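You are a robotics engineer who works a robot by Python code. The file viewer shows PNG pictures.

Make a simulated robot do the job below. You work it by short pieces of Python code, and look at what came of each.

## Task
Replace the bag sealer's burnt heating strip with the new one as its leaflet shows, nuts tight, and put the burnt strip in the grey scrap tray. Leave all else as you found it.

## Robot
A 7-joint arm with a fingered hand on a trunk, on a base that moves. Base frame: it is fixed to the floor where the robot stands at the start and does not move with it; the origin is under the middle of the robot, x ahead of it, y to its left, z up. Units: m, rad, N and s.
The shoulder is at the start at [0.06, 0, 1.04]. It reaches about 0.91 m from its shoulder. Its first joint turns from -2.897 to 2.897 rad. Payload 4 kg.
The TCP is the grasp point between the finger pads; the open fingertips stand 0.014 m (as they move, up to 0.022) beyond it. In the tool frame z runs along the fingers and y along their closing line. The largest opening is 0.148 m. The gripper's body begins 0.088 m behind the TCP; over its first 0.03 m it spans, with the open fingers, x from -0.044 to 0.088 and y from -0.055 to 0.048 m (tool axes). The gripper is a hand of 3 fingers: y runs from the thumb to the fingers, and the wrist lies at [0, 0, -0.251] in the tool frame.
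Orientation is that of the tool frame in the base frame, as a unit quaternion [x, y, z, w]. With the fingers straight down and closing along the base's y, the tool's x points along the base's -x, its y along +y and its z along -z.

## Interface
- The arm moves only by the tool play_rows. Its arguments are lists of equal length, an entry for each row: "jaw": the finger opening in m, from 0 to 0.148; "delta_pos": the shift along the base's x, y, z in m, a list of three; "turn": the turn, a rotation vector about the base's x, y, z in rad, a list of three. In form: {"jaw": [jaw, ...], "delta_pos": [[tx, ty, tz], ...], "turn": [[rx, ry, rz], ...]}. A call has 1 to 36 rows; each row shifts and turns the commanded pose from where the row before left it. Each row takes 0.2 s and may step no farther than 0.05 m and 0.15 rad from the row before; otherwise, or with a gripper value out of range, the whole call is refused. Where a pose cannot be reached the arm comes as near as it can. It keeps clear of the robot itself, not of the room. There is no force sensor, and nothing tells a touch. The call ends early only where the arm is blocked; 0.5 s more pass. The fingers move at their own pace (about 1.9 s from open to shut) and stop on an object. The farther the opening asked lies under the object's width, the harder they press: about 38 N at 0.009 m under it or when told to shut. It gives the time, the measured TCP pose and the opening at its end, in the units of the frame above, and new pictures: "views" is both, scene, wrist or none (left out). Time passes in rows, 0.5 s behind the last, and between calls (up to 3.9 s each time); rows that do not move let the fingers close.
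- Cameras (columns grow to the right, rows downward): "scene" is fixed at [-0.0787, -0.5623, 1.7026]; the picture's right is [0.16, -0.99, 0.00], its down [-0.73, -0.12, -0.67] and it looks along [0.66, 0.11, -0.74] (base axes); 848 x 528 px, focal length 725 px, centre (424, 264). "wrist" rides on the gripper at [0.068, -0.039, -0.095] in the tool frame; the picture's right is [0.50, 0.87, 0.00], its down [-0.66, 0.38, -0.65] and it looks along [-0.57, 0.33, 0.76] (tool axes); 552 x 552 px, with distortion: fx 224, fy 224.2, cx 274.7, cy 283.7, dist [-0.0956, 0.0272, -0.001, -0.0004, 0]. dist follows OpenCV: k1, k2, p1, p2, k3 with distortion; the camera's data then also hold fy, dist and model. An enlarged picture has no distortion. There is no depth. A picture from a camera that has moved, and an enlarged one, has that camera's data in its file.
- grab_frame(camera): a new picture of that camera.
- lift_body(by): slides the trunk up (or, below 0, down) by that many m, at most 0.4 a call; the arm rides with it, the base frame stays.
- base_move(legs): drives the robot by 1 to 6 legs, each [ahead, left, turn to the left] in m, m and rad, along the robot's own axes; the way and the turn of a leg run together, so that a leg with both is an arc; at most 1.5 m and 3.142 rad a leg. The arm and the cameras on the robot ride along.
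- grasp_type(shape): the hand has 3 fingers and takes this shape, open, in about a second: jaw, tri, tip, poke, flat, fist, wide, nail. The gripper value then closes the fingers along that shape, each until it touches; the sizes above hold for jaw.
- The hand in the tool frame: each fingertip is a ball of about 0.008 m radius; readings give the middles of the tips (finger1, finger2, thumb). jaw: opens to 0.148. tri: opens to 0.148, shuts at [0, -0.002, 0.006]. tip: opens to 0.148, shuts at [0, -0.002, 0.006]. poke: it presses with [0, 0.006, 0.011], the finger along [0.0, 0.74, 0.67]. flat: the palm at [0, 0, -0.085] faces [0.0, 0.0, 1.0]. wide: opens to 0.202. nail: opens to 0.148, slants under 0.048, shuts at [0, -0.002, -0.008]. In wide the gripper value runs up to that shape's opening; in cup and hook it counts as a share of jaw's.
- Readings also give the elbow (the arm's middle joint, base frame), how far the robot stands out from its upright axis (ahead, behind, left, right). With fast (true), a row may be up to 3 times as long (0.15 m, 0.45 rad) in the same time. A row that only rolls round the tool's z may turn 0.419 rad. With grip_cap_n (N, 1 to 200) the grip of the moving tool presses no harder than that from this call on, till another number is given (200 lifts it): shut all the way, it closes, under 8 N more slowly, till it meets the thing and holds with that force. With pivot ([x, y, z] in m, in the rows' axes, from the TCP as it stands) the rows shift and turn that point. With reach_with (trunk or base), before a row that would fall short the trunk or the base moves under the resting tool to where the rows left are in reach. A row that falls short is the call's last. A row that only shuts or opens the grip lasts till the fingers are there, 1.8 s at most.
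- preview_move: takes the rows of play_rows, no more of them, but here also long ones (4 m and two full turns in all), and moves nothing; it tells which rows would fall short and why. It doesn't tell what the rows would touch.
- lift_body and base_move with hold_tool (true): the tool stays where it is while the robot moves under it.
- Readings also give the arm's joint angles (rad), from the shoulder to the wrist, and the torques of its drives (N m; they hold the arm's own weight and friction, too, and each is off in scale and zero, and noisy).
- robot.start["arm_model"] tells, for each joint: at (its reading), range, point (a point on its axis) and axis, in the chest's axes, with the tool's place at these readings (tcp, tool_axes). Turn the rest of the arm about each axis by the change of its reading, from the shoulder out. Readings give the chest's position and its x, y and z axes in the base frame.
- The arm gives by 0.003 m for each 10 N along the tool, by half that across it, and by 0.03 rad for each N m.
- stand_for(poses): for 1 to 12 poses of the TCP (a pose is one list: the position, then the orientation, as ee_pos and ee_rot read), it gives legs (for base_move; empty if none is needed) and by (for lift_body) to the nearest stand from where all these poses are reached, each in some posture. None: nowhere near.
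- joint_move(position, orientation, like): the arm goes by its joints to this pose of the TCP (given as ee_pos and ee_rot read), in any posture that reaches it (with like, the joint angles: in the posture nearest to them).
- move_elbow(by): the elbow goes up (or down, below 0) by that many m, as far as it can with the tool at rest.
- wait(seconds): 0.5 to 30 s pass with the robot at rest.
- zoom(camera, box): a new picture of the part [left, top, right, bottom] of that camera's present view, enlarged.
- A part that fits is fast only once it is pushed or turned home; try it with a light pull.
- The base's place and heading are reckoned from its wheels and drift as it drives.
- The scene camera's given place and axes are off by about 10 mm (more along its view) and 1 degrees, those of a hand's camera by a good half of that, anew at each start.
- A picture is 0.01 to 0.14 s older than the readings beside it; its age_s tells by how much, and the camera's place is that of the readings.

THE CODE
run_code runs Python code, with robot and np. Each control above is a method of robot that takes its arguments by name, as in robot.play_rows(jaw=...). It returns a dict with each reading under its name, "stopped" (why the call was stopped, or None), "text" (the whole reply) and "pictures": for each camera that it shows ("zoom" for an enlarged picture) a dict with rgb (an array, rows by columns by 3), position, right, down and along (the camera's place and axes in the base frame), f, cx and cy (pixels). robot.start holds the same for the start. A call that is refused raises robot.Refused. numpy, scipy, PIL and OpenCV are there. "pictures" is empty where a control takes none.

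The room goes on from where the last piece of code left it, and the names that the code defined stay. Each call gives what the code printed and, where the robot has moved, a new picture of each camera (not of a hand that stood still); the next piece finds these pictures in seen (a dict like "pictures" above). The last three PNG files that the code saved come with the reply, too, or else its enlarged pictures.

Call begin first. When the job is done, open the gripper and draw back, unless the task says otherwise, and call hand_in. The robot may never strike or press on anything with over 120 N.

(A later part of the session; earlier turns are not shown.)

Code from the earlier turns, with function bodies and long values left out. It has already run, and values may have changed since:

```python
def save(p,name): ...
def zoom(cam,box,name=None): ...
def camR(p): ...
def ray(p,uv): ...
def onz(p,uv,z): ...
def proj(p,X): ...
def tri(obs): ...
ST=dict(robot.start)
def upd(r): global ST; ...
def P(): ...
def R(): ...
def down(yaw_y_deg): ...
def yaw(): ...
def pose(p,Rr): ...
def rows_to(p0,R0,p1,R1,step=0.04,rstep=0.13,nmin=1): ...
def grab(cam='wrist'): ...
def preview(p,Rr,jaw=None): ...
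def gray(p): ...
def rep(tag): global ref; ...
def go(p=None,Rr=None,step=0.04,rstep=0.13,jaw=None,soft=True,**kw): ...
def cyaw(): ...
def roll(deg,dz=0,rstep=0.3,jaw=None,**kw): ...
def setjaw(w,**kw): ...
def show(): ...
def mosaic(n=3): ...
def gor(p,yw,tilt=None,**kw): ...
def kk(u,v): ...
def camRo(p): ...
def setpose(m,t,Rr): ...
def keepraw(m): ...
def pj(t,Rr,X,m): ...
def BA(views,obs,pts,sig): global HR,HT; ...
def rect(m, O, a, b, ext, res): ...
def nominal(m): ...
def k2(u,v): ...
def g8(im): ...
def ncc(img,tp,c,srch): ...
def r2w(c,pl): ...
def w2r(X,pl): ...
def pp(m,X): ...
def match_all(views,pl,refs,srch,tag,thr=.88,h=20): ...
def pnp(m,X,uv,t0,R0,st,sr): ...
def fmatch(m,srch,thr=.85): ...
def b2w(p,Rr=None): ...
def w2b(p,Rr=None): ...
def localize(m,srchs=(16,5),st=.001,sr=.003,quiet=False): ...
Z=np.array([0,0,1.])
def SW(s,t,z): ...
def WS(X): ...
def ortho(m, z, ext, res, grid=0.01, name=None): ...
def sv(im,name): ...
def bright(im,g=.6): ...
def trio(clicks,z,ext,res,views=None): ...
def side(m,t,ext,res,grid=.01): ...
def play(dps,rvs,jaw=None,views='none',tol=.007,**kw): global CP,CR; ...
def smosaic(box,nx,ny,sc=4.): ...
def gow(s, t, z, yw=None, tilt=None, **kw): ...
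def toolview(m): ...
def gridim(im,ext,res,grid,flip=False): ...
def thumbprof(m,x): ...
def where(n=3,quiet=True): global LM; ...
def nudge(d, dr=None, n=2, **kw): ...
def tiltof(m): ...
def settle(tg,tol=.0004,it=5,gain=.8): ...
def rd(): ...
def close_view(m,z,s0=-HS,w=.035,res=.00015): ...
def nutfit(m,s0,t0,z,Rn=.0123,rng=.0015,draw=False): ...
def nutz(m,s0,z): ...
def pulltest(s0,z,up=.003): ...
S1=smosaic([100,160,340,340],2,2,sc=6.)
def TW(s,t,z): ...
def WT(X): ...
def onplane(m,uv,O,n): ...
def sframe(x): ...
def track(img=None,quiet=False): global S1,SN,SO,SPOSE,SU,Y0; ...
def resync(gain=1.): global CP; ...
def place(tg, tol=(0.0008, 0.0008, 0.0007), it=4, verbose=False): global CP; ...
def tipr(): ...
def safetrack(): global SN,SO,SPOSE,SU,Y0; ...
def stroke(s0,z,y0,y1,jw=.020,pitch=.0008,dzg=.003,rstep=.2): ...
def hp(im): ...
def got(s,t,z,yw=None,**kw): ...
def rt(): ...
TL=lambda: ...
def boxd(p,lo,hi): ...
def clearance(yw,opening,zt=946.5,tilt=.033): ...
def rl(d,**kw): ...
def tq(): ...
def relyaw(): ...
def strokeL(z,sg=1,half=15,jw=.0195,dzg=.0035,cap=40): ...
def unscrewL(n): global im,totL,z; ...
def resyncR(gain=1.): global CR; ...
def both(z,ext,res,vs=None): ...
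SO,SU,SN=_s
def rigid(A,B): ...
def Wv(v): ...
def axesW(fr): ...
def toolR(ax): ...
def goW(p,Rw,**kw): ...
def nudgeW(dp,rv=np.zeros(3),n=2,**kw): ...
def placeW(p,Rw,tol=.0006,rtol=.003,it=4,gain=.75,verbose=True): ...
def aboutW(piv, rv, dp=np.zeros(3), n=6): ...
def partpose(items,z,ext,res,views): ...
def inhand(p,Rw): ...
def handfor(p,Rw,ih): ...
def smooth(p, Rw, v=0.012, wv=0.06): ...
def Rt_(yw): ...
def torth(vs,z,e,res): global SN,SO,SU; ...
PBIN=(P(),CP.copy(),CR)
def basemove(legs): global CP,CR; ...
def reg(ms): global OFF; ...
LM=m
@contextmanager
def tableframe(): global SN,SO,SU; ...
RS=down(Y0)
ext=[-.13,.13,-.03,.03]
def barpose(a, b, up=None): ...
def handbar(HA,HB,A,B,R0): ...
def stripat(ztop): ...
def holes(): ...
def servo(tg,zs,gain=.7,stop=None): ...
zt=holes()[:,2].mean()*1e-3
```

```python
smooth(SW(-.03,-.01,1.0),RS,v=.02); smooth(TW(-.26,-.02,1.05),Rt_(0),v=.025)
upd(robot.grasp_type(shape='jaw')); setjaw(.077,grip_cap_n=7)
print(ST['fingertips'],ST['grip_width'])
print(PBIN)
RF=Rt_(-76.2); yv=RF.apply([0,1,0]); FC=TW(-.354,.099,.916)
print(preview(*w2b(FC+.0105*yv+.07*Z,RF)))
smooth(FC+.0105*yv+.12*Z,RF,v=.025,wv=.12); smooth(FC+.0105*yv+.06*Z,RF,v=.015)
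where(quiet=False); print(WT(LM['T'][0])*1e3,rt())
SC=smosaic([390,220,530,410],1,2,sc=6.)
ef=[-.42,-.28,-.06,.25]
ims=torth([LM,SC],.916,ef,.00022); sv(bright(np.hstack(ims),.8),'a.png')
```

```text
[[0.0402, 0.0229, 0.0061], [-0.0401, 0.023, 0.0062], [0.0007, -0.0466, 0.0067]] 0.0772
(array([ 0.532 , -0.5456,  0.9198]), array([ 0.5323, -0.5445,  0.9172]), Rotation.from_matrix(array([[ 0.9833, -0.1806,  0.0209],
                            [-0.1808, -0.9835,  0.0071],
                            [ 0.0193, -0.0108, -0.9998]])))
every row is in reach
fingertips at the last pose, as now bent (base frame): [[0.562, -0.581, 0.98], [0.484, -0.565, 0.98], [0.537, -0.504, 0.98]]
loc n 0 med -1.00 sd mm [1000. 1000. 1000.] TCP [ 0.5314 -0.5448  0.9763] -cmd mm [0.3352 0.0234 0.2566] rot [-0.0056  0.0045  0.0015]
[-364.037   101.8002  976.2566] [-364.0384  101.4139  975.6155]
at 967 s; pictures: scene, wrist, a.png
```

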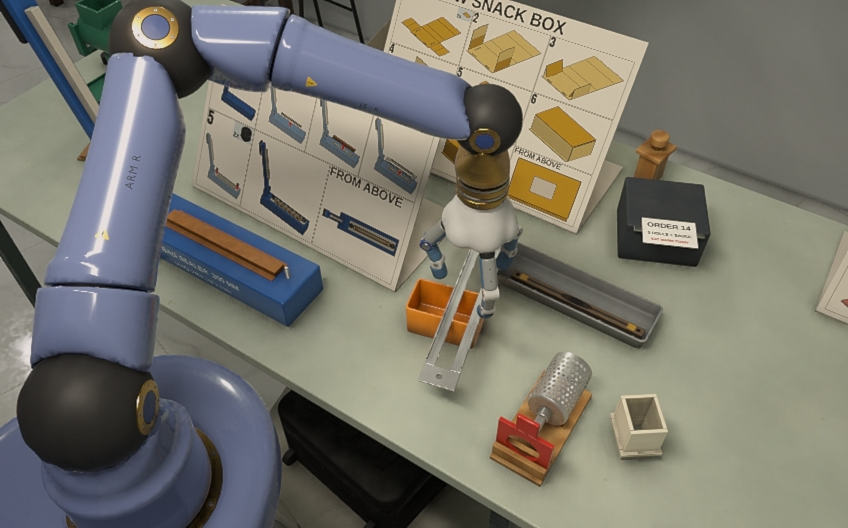

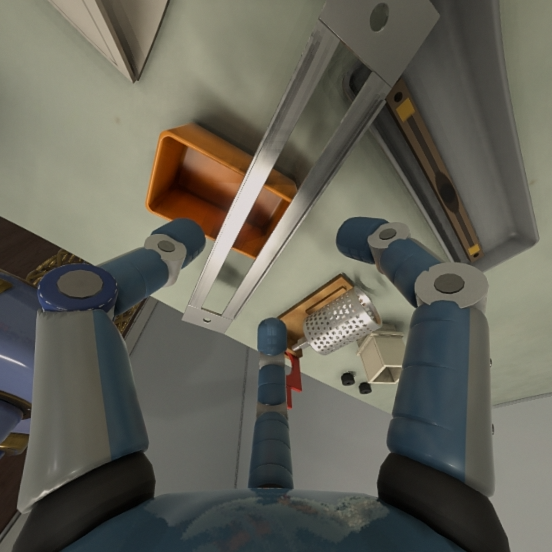

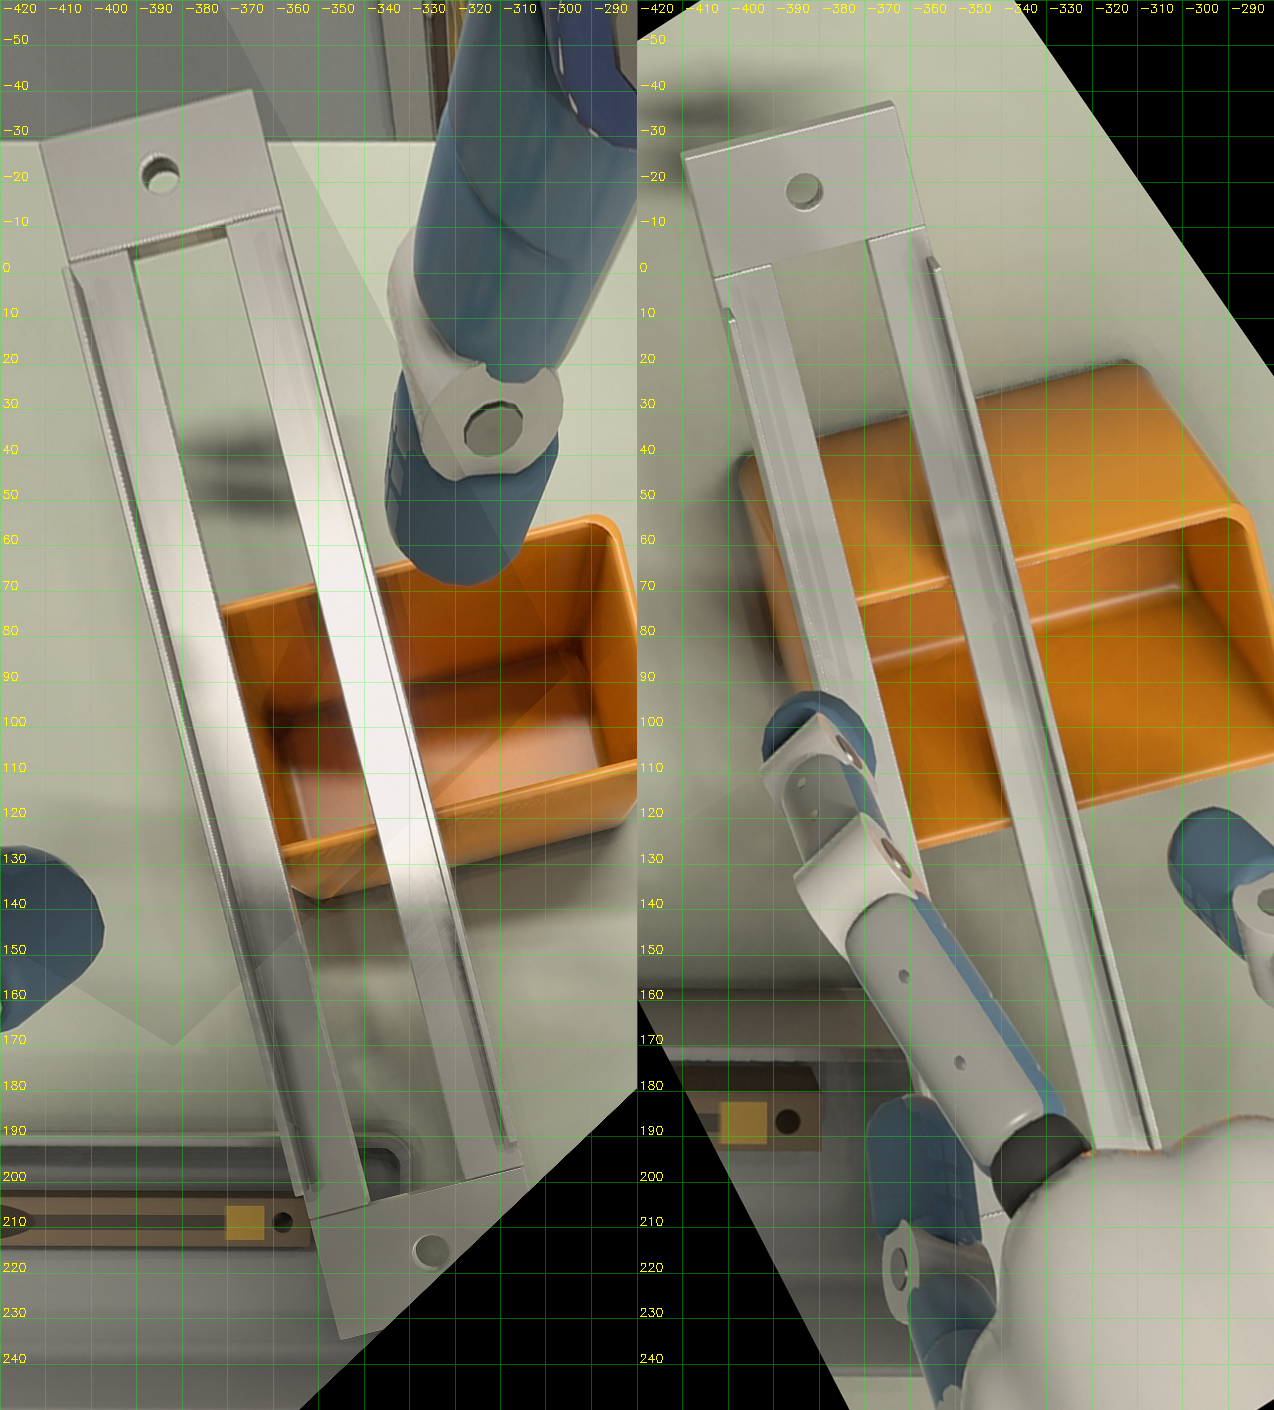

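```python
setjaw(.081,grip_cap_n=7)
RF=Rt_(-75.9); yv=RF.apply([0,1,0]); FC=TW(-.35445,.0976,.9177); GF=FC+.0108*yv+.0055*Z
smooth(GF+.022*Z,RF,v=.01); where(); print(WT(LM['T'][0])*1e3,rt(),WT(GF)*1e3,ST['fingertips'])
def fview(z,name='a.png'):
    global SC
    SC=smosaic([390,220,530,410],1,2,sc=6.)
    xv=RF.apply([1,0,0]); e_=[-.15,.15,-.05,.05]
    ims=[]
    for v in (LM,SC):
        im=rect(v,np.array([FC[0],FC[1],z]),xv,-yv,e_,.00017).copy()
        for y in (-.024,.024,0): k=int(round((y+.05)/.00017)); im[k,::2]=(0,255,0)
        for x in (-.134,-.1206,0,.1206,.134): k=int(round((x+.15)/.00017)); im[::2,k]=(0,255,0)
        ims.append(im)
    sv(bright(np.vstack(ims),.8),name)
fview(.9177)
```

```text
[-363.7742  100.933   944.731 ] [-363.8745  100.5695  944.7155] [-364.9246  100.231   923.2   ] [[0.0422, 0.0237, 0.0068], [-0.0417, 0.0242, 0.0065], [0.0, -0.0476, 0.0066]]
at 969 s; pictures: scene, wrist, a.png
```

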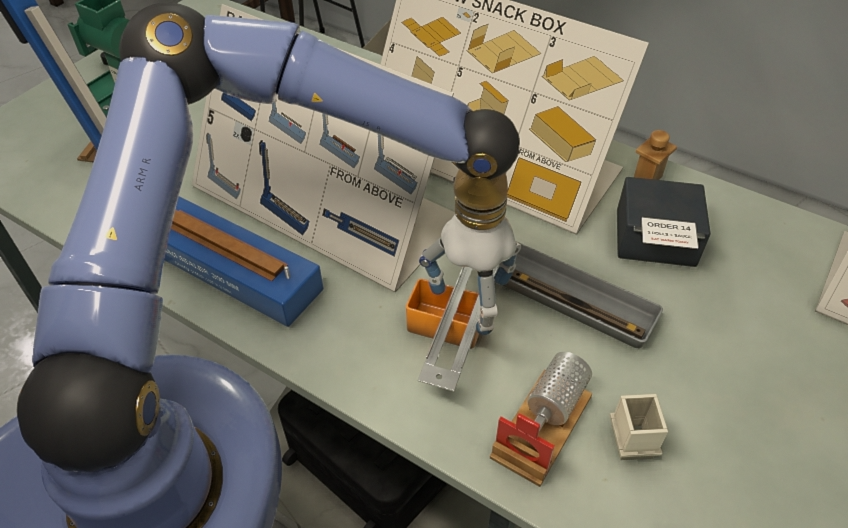

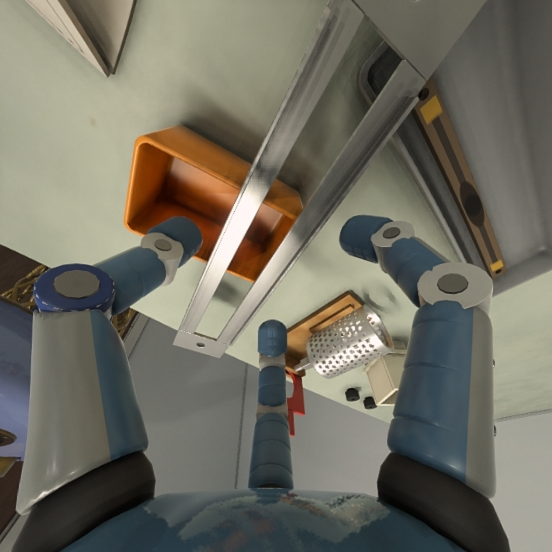

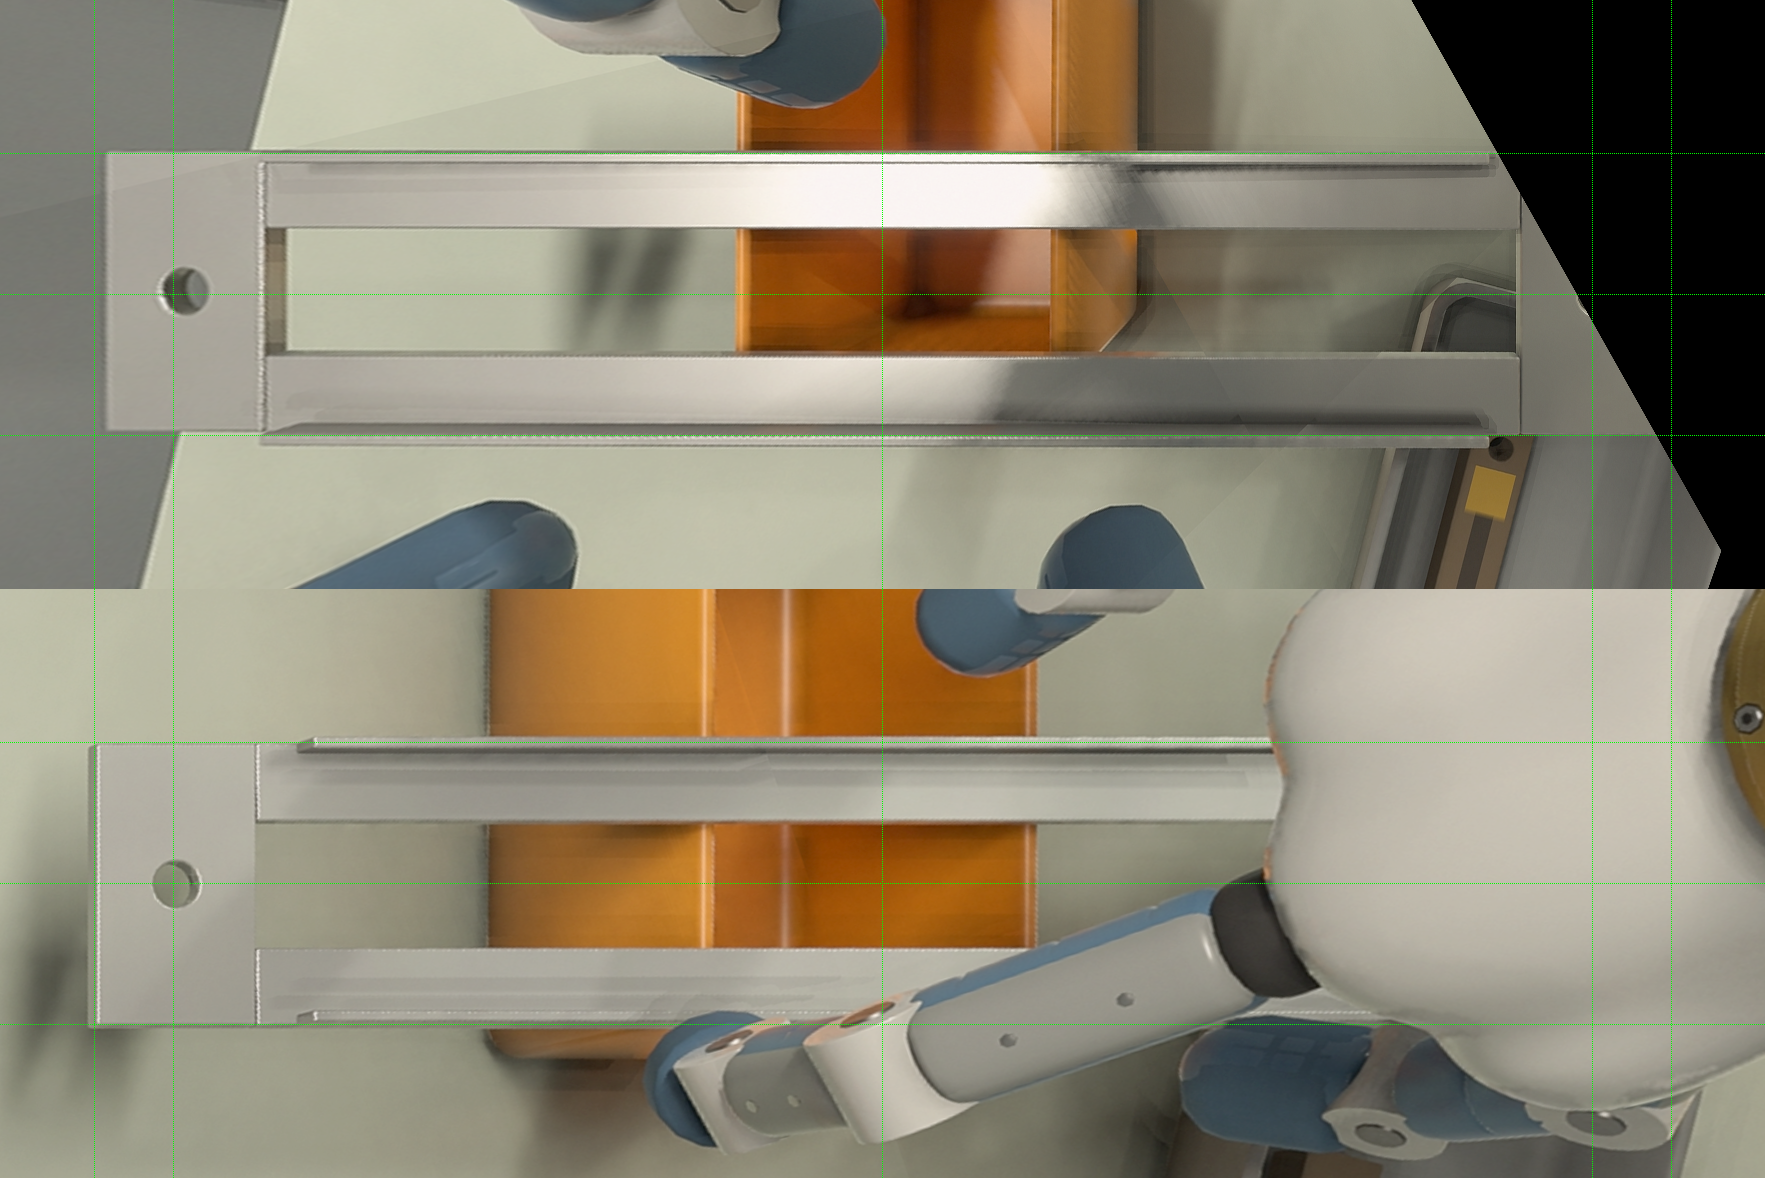

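```python
xv=RF.apply([1,0,0])
smooth(GF+.0005*xv+.0003*yv+.0003*Z,RF,v=.006); where(); print(WT(LM['T'][0])*1e3,rt(),WT(GF)*1e3,ST['fingertips'],tq())
fview(.9177)
```

```text
[-364.6371  101.0259  924.4311] [-364.9738  101.2916  924.6155] [-364.9246  100.231   923.2   ] [[0.0422, 0.0237, 0.0068], [-0.0417, 0.0242, 0.0065], [0.0, -0.0476, 0.0066]] [-0.02, -0.07, -0.07]
at 970 s; pictures: scene, wrist, a.png
```

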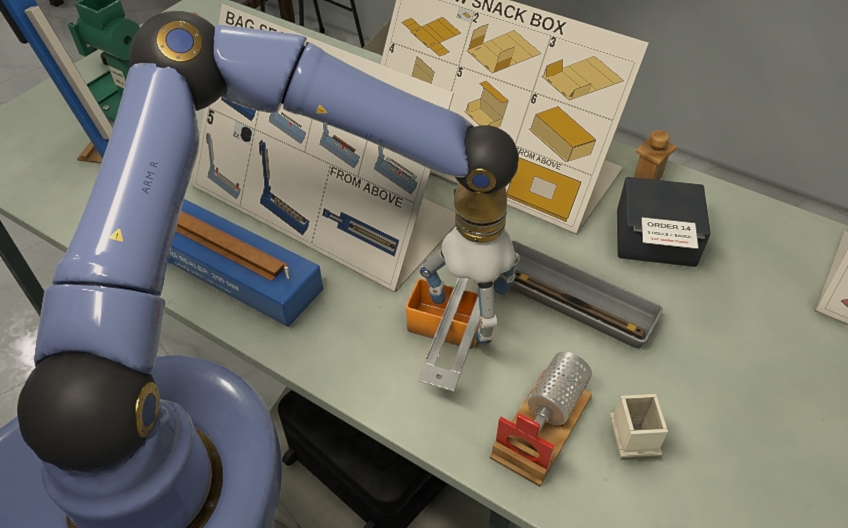

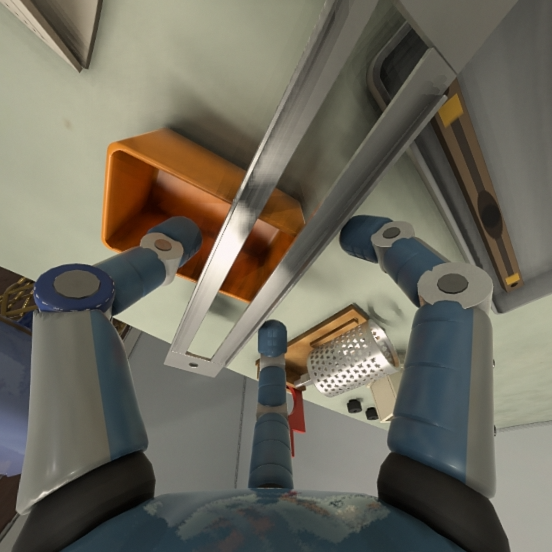

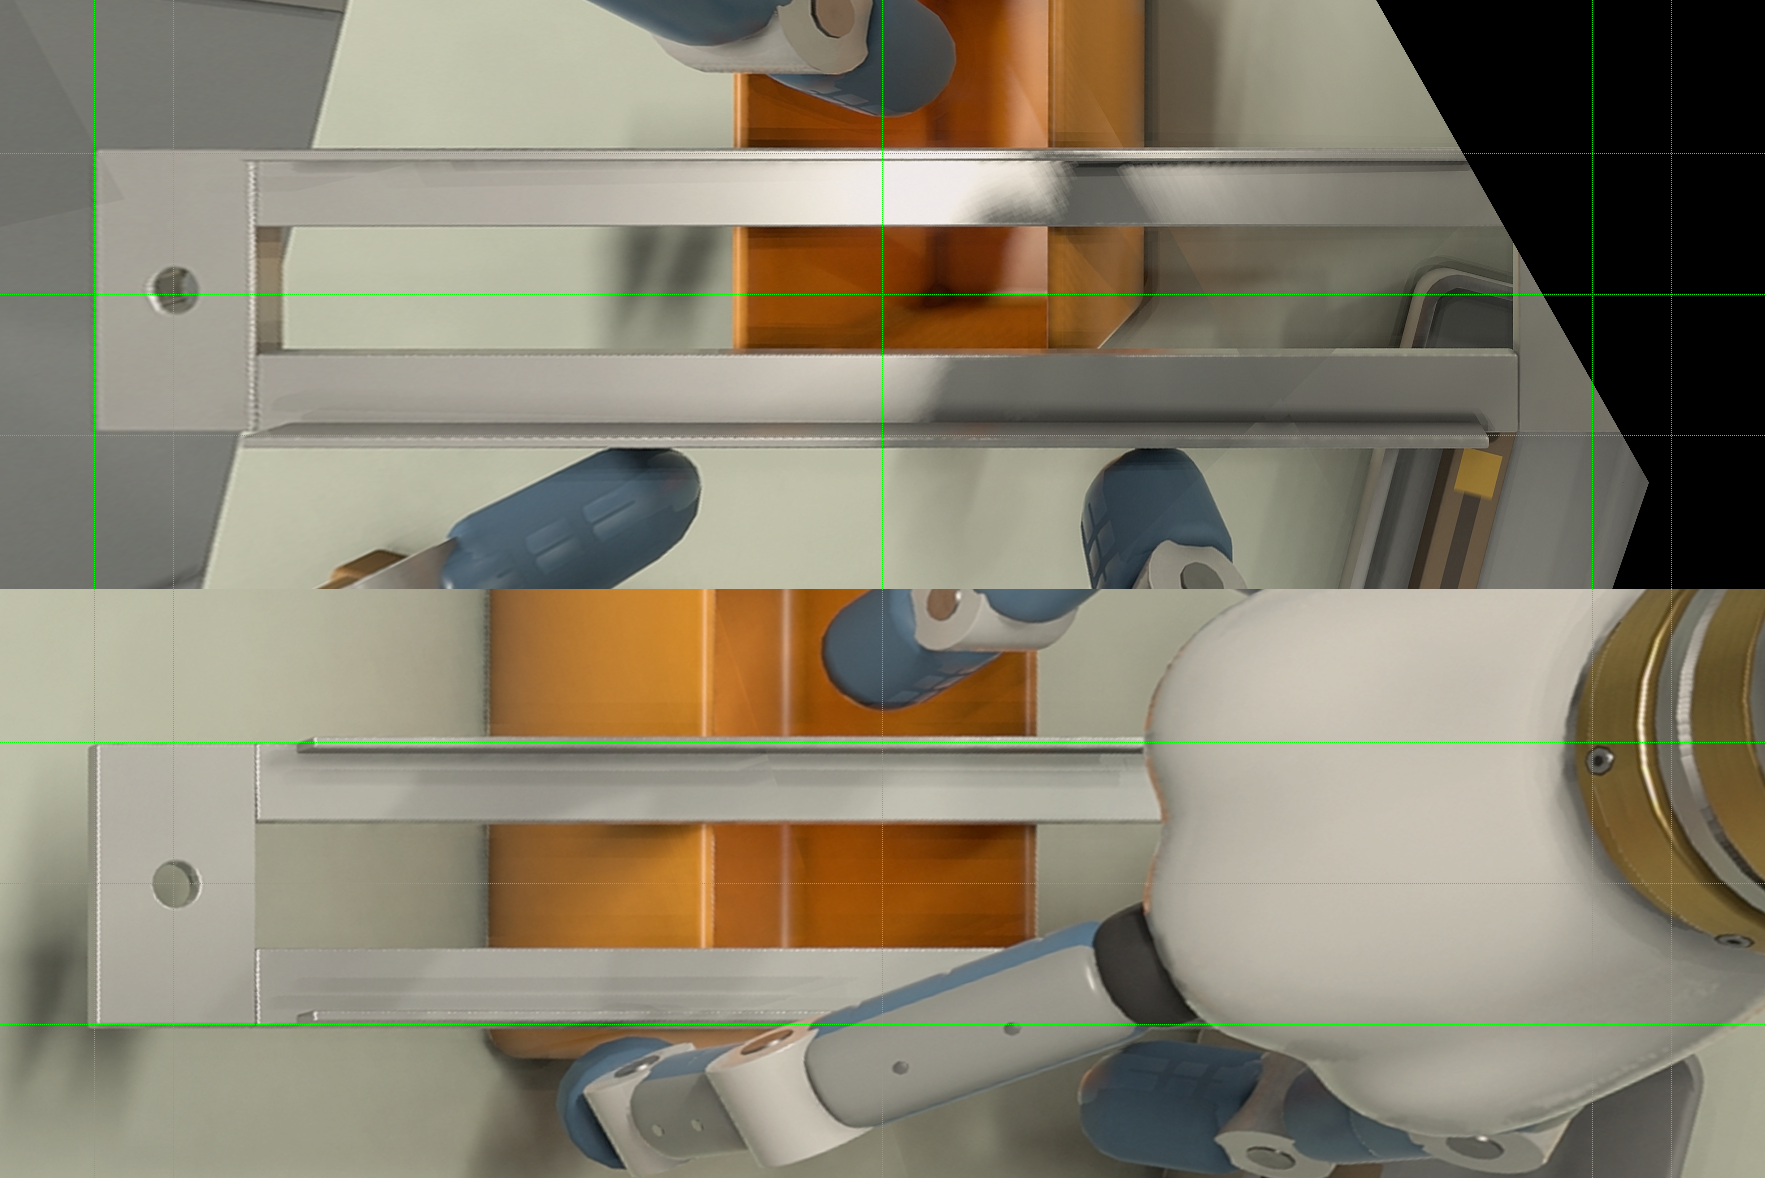

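```python
nudgeW(np.array([0,0,-.001]),n=1); print(rt())
setjaw(.059,grip_cap_n=7); play([[0,0,0]]*4,[[0,0,0]]*4); print(ST['grip_width'],ST['fingertips'],rt())
nudgeW(np.array([0,0,.010]),n=5); print(ST['grip_width'],ST['fingertips'],rt())
where(); fview(LM['T'][0][2]-.0055)
```

```text
[-365.7846  101.4421  923.8155]
0.0618 [[0.03, 0.0195, 0.0053], [-0.0302, 0.0192, 0.005], [-0.0007, -0.0408, 0.0061]] [-365.6937  101.4005  923.7155]
0.0614 [[0.0287, 0.0196, 0.0044], [-0.0285, 0.0191, 0.0052], [-0.0007, -0.0408, 0.0061]] [-365.9014  100.9458  932.5155]
at 974 s; pictures: scene, wrist, a.png
```

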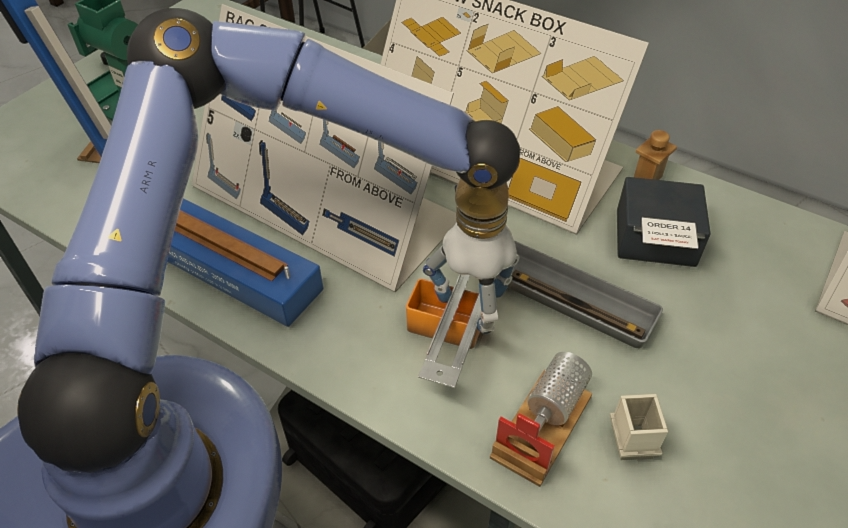

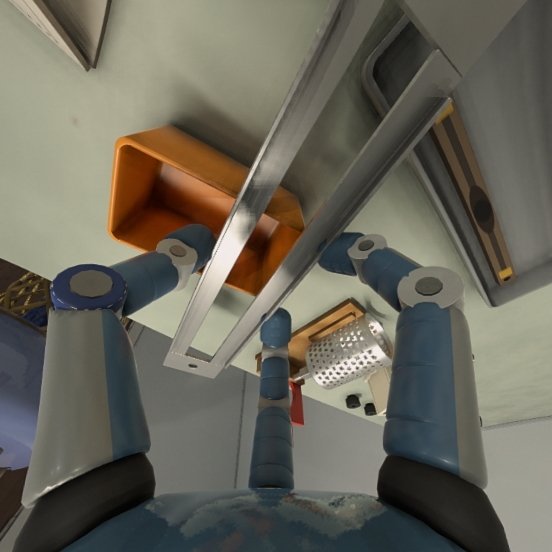

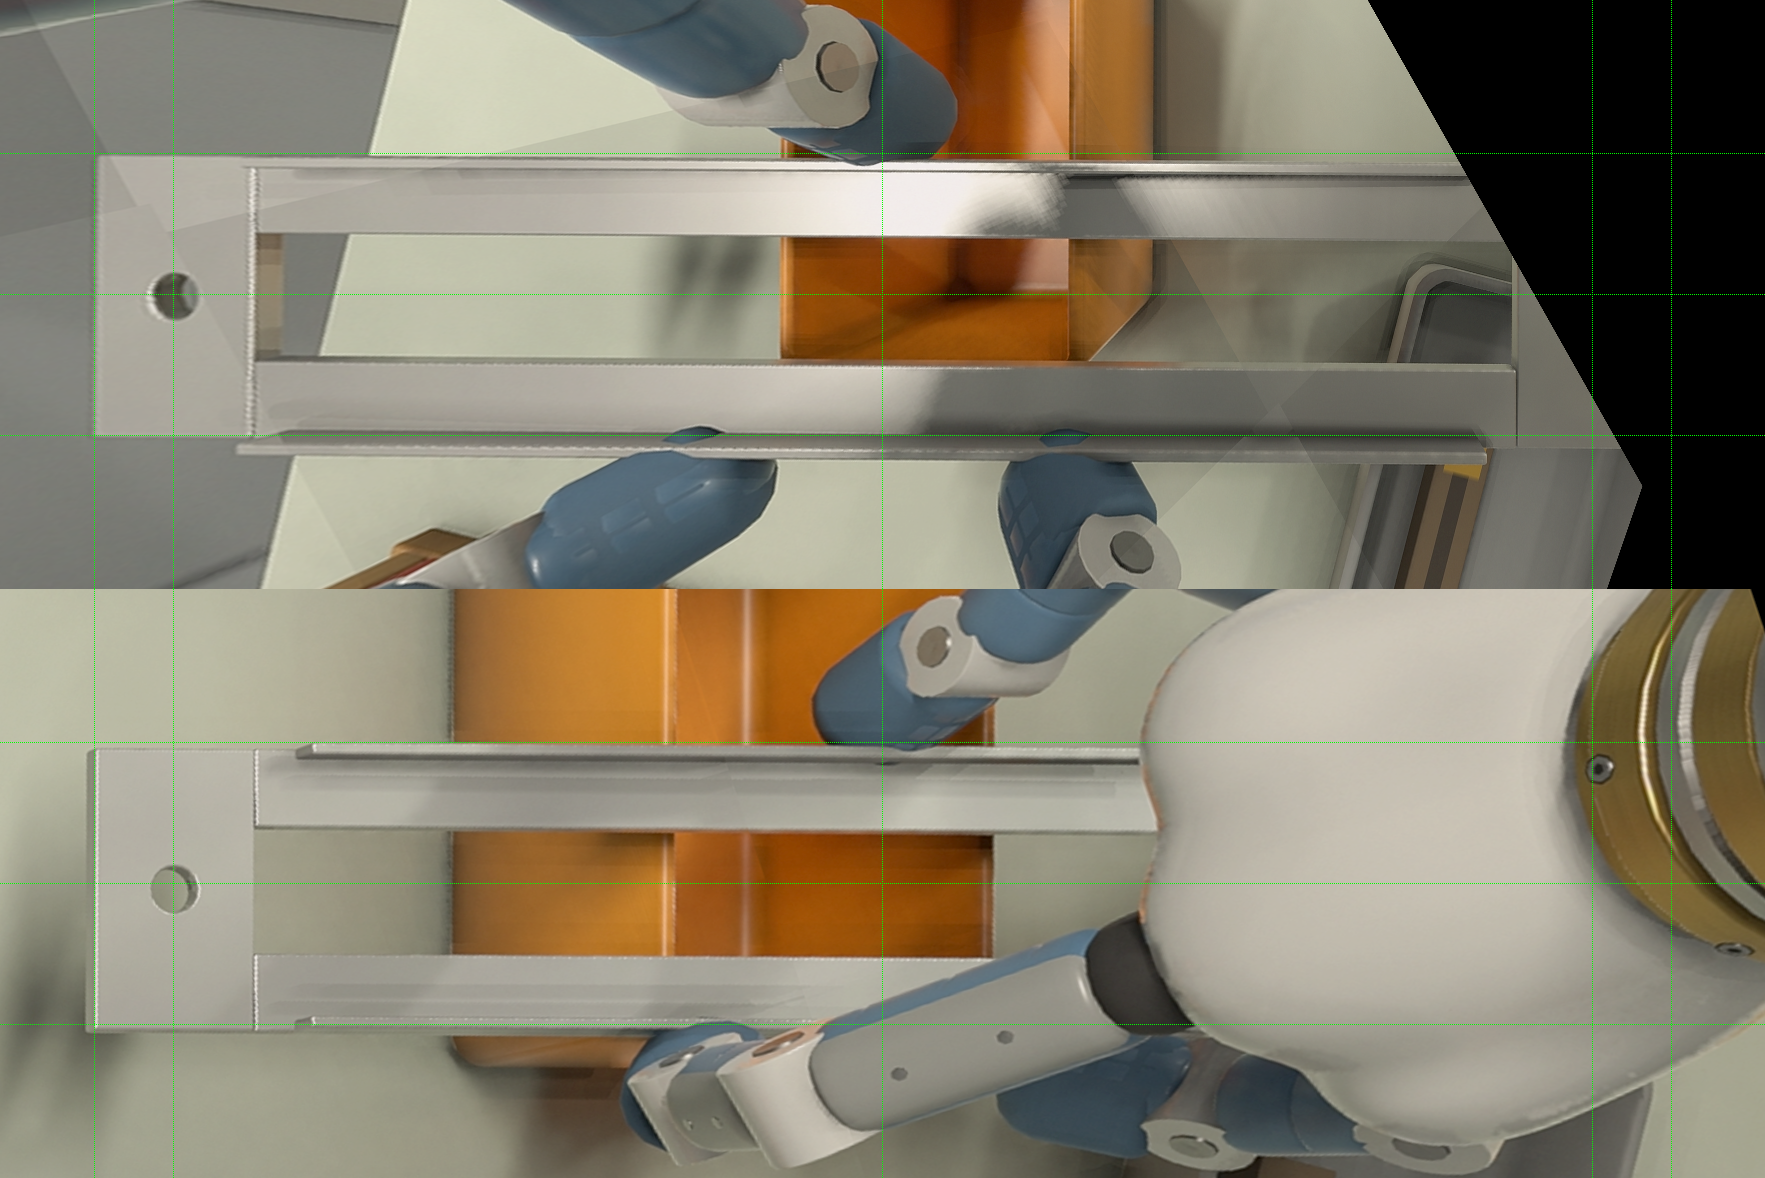

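```python
smooth(GF+.07*Z,RF,v=.012); print(ST['grip_width'])
smooth(TW(-.35,.005,1.0),RF,v=.015)
smooth(TW(-.30,.005,1.0),Rt_(0),v=.015,wv=.07); print(ST['grip_width'],ST['fingertips'])
```

```text
0.0614
0.0613 [[0.0283, 0.0185, 0.0045], [-0.0277, 0.0187, 0.0038], [-0.0007, -0.0408, 0.0061]]
at 985 s; pictures: scene, wrist
```

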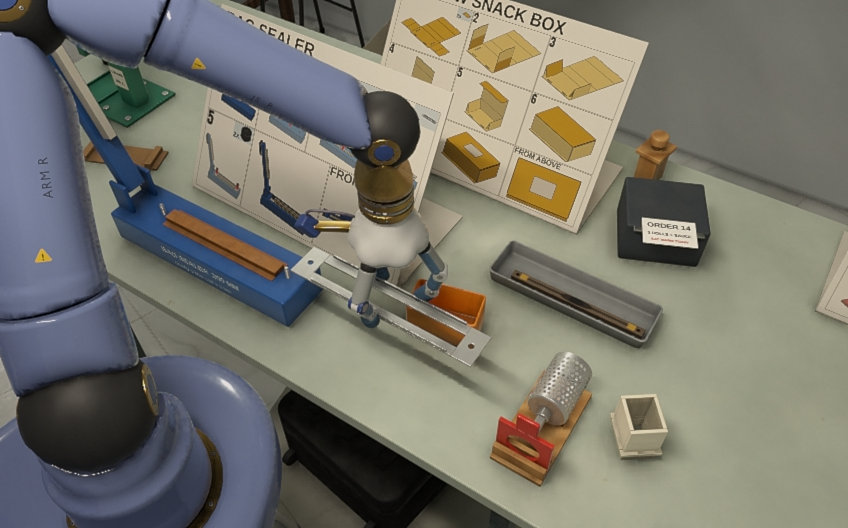

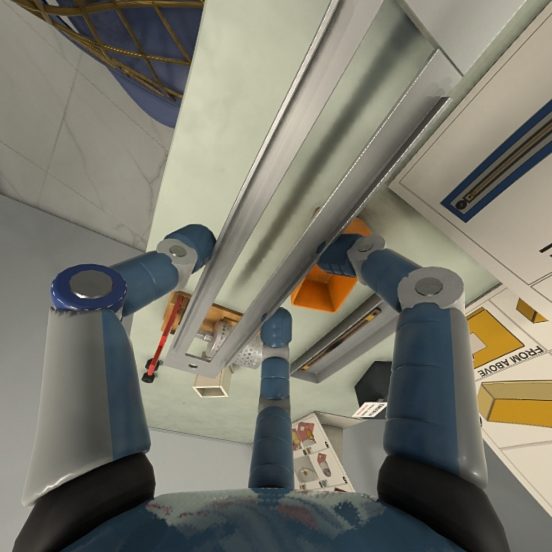

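```python
smooth(SW(-.005,.0105,.985),RS,v=.018); smooth(SW(0,.0105,.963),RS,v=.008)
print(where()*1e3,ST['grip_width']); track(); zt=LM['T'][0][2]-.0058; print(zt)
ext=[-.16,.16,-.04,.04]
sv(both(zt,ext,.00017),'a.png')
```

```text
[  2.5487  11.8263 962.2421] 0.0609
sealer ds 1.99 dt 3.11 mm, 0.92 deg; n 21, med px 0.13
0.9564420841064234
at 992 s; pictures: scene, wrist, a.png
```

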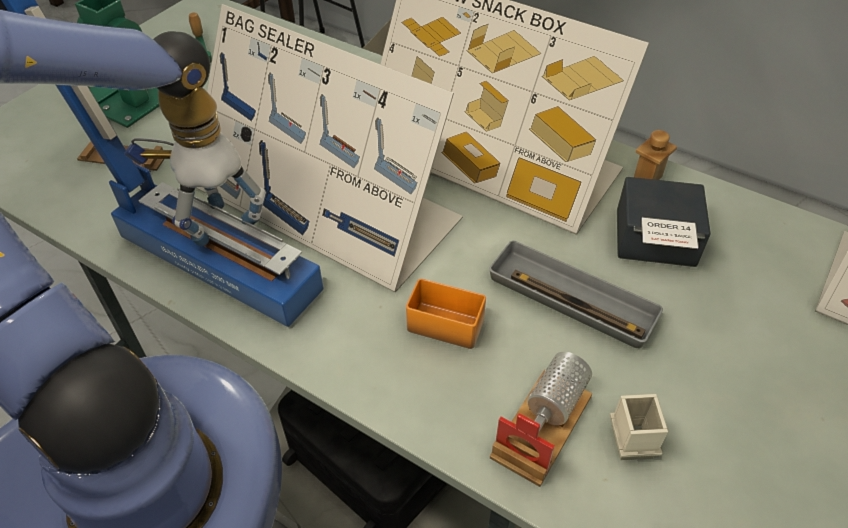

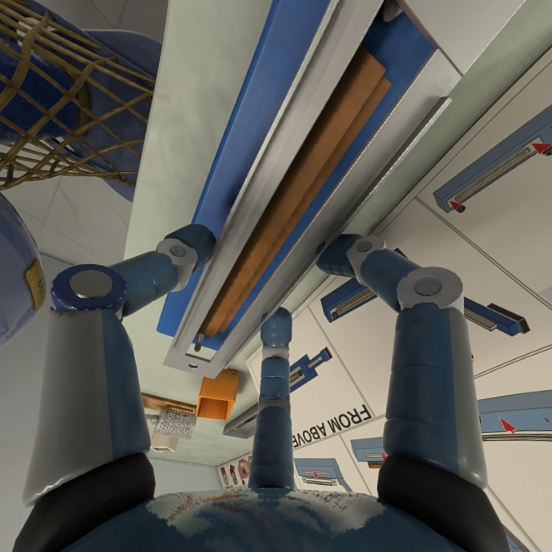

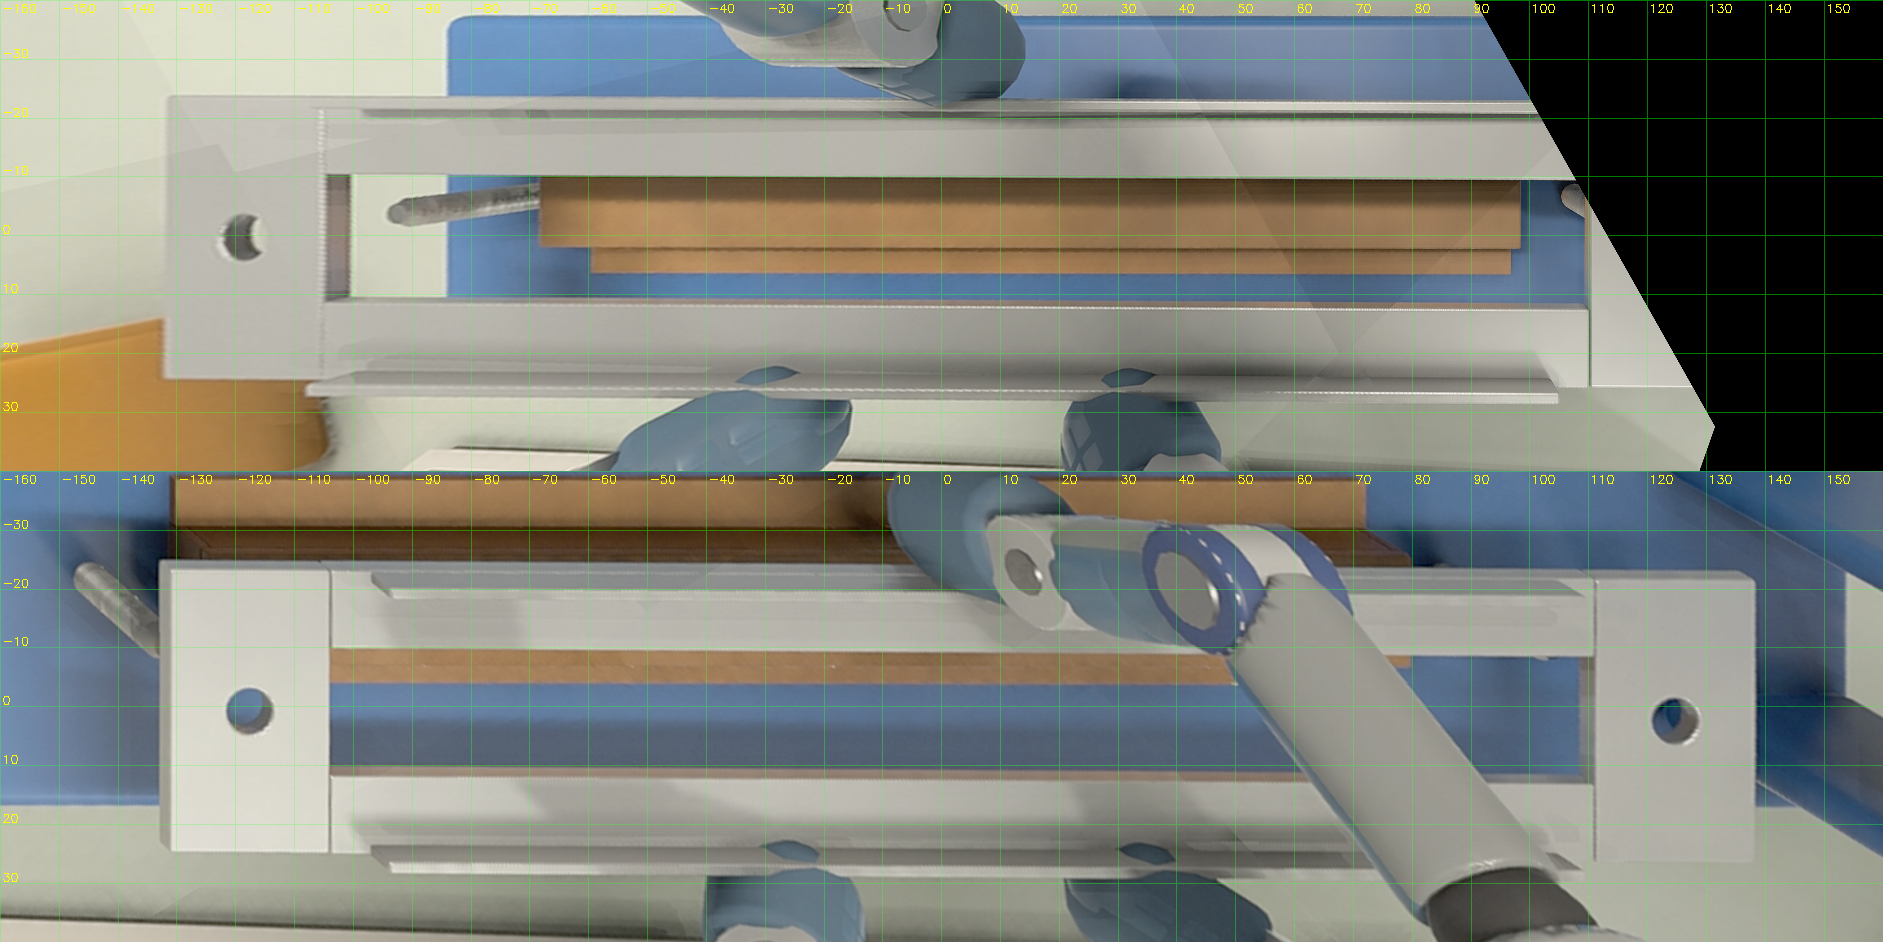

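```python
V=[LM,S1]
items=[({0:(241,237),1:(249,240)},(-120.6,0,0)),({0:(167,97),1:(171,99)},(-134,-24,0)),({0:(164,378),1:(171,380)},(-134,24,0)),({0:(1590,387),1:(1594,389)},(106.8,24,0)),({0:(1589,310),1:(1593,313)},(106.8,10.75,0))]
for c,mo in items: print(trio(c,zt,ext,.00017,V),mo)
pF,RFw=partpose(items,zt,ext,.00017,V)
def scenept(px,z0,z,e=None,res=.00017,v=None):
    e=e or ext; v=v or S1
    X=SW(e[0]+px[0]*res,e[2]+px[1]*res,z0); o,d=ray(v,pp(v,X)[0]); k=(z-o[2])/d[2]; return WS(o+k*d)*1e3
for z in (.9565,.957,.9575): print(scenept((249,240),zt,z),scenept((1675,250),zt,z))
```

```text
(array([-118.0899,    0.2868,  956.9973]), 0.1) (-120.6, 0, 0)
(array([-131.127 ,  -23.4346,  956.7177]), 0.1) (-134, -24, 0)
(array([-131.2846,   24.1554,  956.9059]), 0.1) (-134, 24, 0)
(array([109.8835,  25.3283, 957.5076]), 0.1) (106.8, 24, 0)
(array([109.6538,  12.3561, 957.5994]), 0.1) (106.8, 10.75, 0)
part centre [  2.8387   0.9496 957.2173] rot deg [ 0.1776 -0.1523  0.264 ] res [0.36 0.25 0.18 0.38 0.19]
[-117.7108    0.7637  956.5   ] [124.6902   2.4636 956.5   ]
[-118.0627    0.4504  957.    ] [124.174    2.1491 957.    ]
[-118.4146    0.1371  957.5   ] [123.6577   1.8346 957.5   ]
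at 992 s; pictures: none, as the robot has not moved
```

```python
T=LM['T']; A_=np.array([-118.05,.4,956.9]);B_=np.array([123.4,1.7,957.6])
HA=T[1].inv().apply(SW(*(A_*1e-3))-T[0]); HB=T[1].inv().apply(SW(*(B_*1e-3))-T[0]); print(HA*1e3,HB*1e3,tiltof(LM))
PA=np.array([-.1209,-.0002]);PB=np.array([.1204,-.0001])
p,Rw=stripat(.949)
e=p-LM['T'][0]; er=(Rw*LM['T'][1].inv()).as_rotvec(); print(e*1e3,er*1e3)
nudgeW(e*[.8,.8,.4],er*.8,n=4); nudgeW(e*[0,0,.5],n=3)
where(); print(holes().round(2))
servo((-.25,-.15),[947.5,946.3])
track(); zt=holes()[:,2].mean()*1e-3; sv(both(zt,ext,.00017),'a.png')
```

```text
[-120.6439  -11.0078    5.0864] [120.8101 -10.495    5.007 ] (array([ 0.0026, -0.005 ]), np.float64(-0.18596144165207917))
[-2.2622 -2.1319 -8.1954] [-4.6853 -3.4697  4.9623]
[[-121.09   -1.16  949.5 ]
 [ 120.36    0.13  948.46]]
[[-120.62, -1.21, 948.12], [120.83, 0.05, 947.07]]
[[-121.29, -0.68, 947.47], [120.16, 0.6, 946.44]]
sealer ds 1.98 dt 3.11 mm, 0.91 deg; n 21, med px 0.11
at 995 s; pictures: scene, wrist, a.png
```

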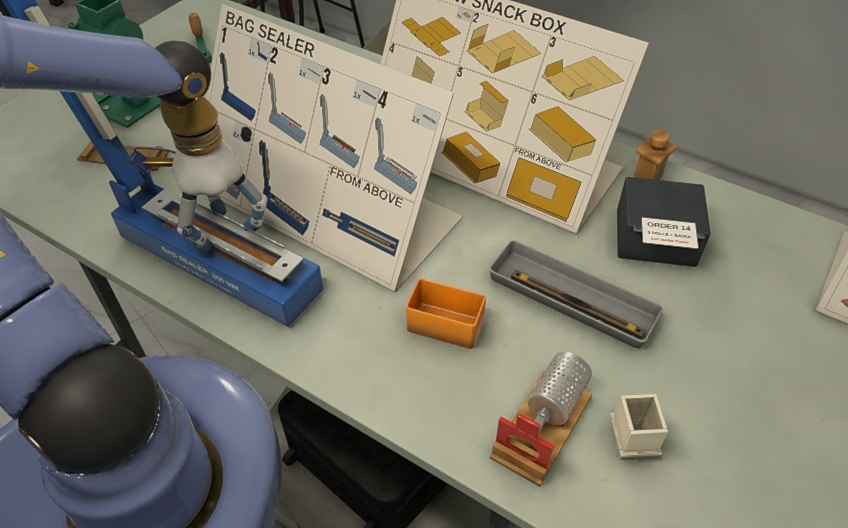

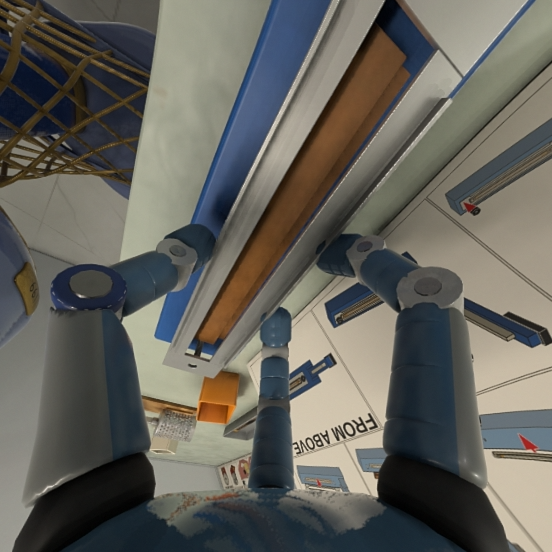

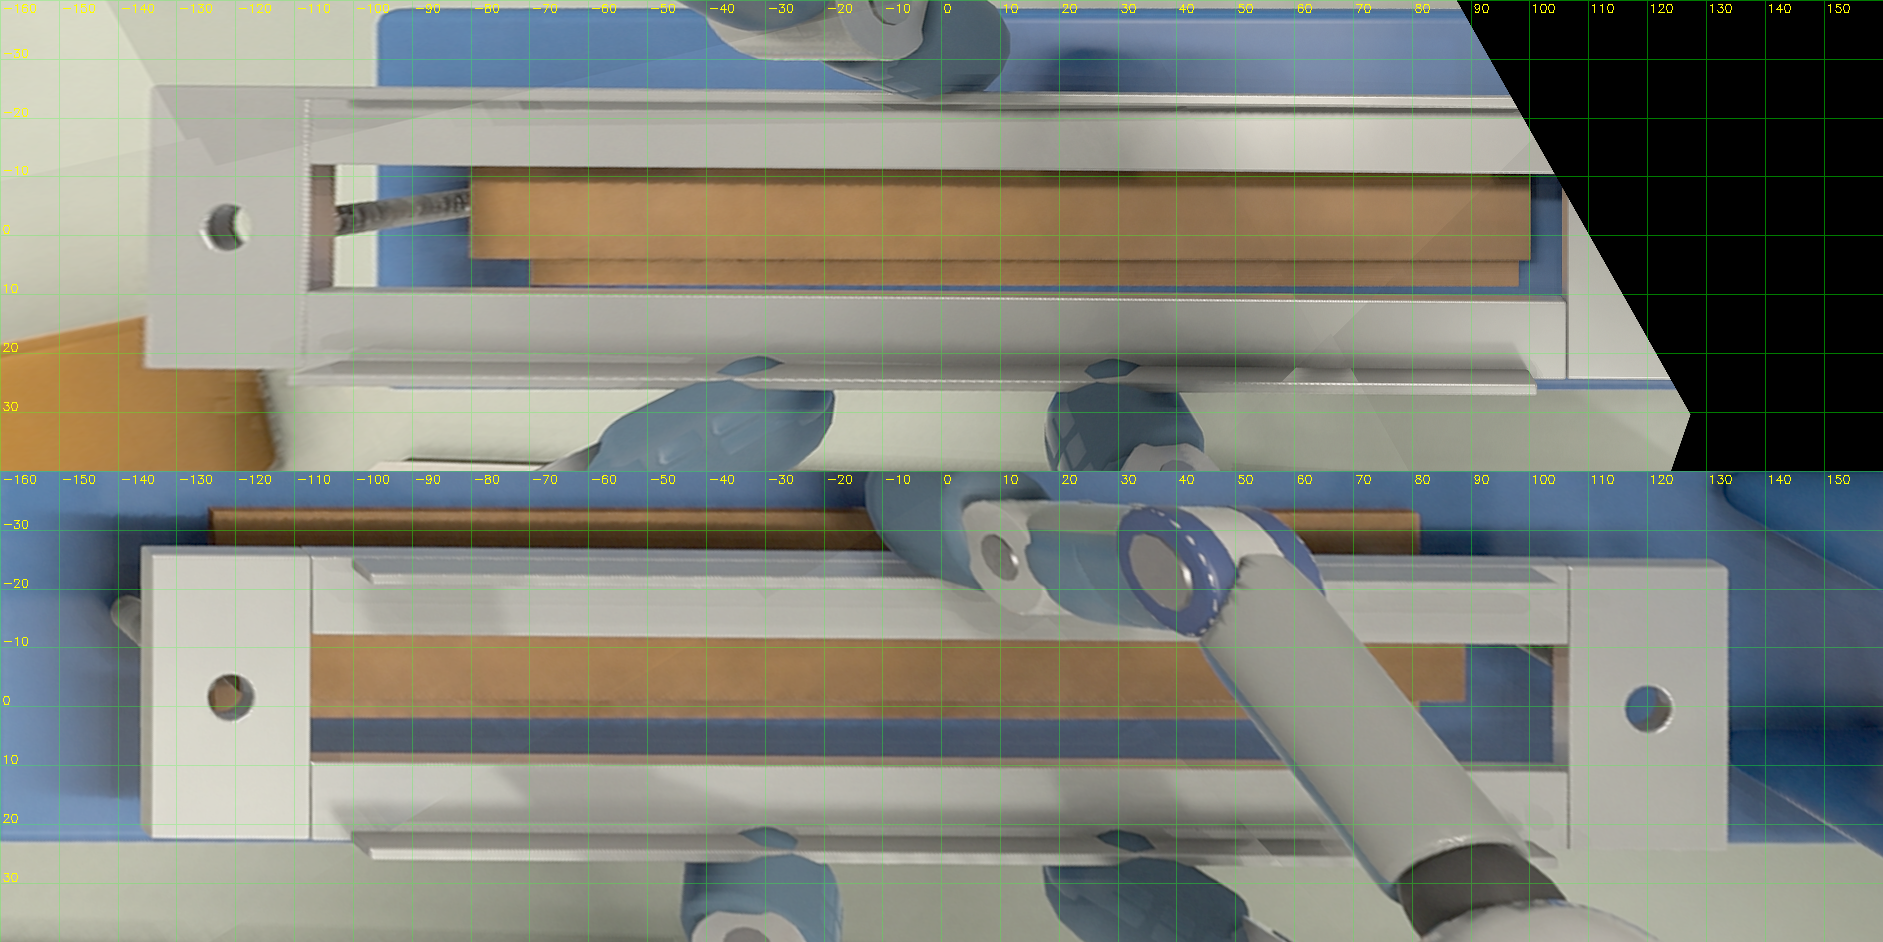

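```python
V=[LM,S1]
a=trio({0:(225,228),1:(231,226)},zt,ext,.00017,V); s_=trio({0:(1567,378),1:(1569,377)},zt,ext,.00017,V); s2=trio({0:(1566,301),1:(1568,300)},zt,ext,.00017,V); print(a,s_,s2)
B_=scenept((1649,237),zt,.9468); A_=a[0]; print(B_)
T=LM['T'];HA=T[1].inv().apply(SW(*(A_*1e-3))-T[0]); HB=T[1].inv().apply(SW(*(B_*1e-3))-T[0]); print(HA*1e3,HB*1e3)
nudgeW(.0003*SN,np.array([0,0,.005]),n=2); where(); print(holes().round(2))
```

```text
(array([-120.9063,   -1.5323,  947.2695]), 0.2) (array([106.1703,  23.832 , 947.5397]), 0.1) (array([106.0826,  10.8519, 947.415 ]), 0.1)
[120.485    0.3845 946.8   ]
[-120.2776  -11.8868    5.2839] [121.1179 -10.686    4.6434]
[[-121.44    0.42  946.19]
 [ 119.96    0.18  946.85]]
at 996 s; pictures: scene, wrist, 3918_zoom.png, 3919_zoom.png, 3920_zoom.png
```

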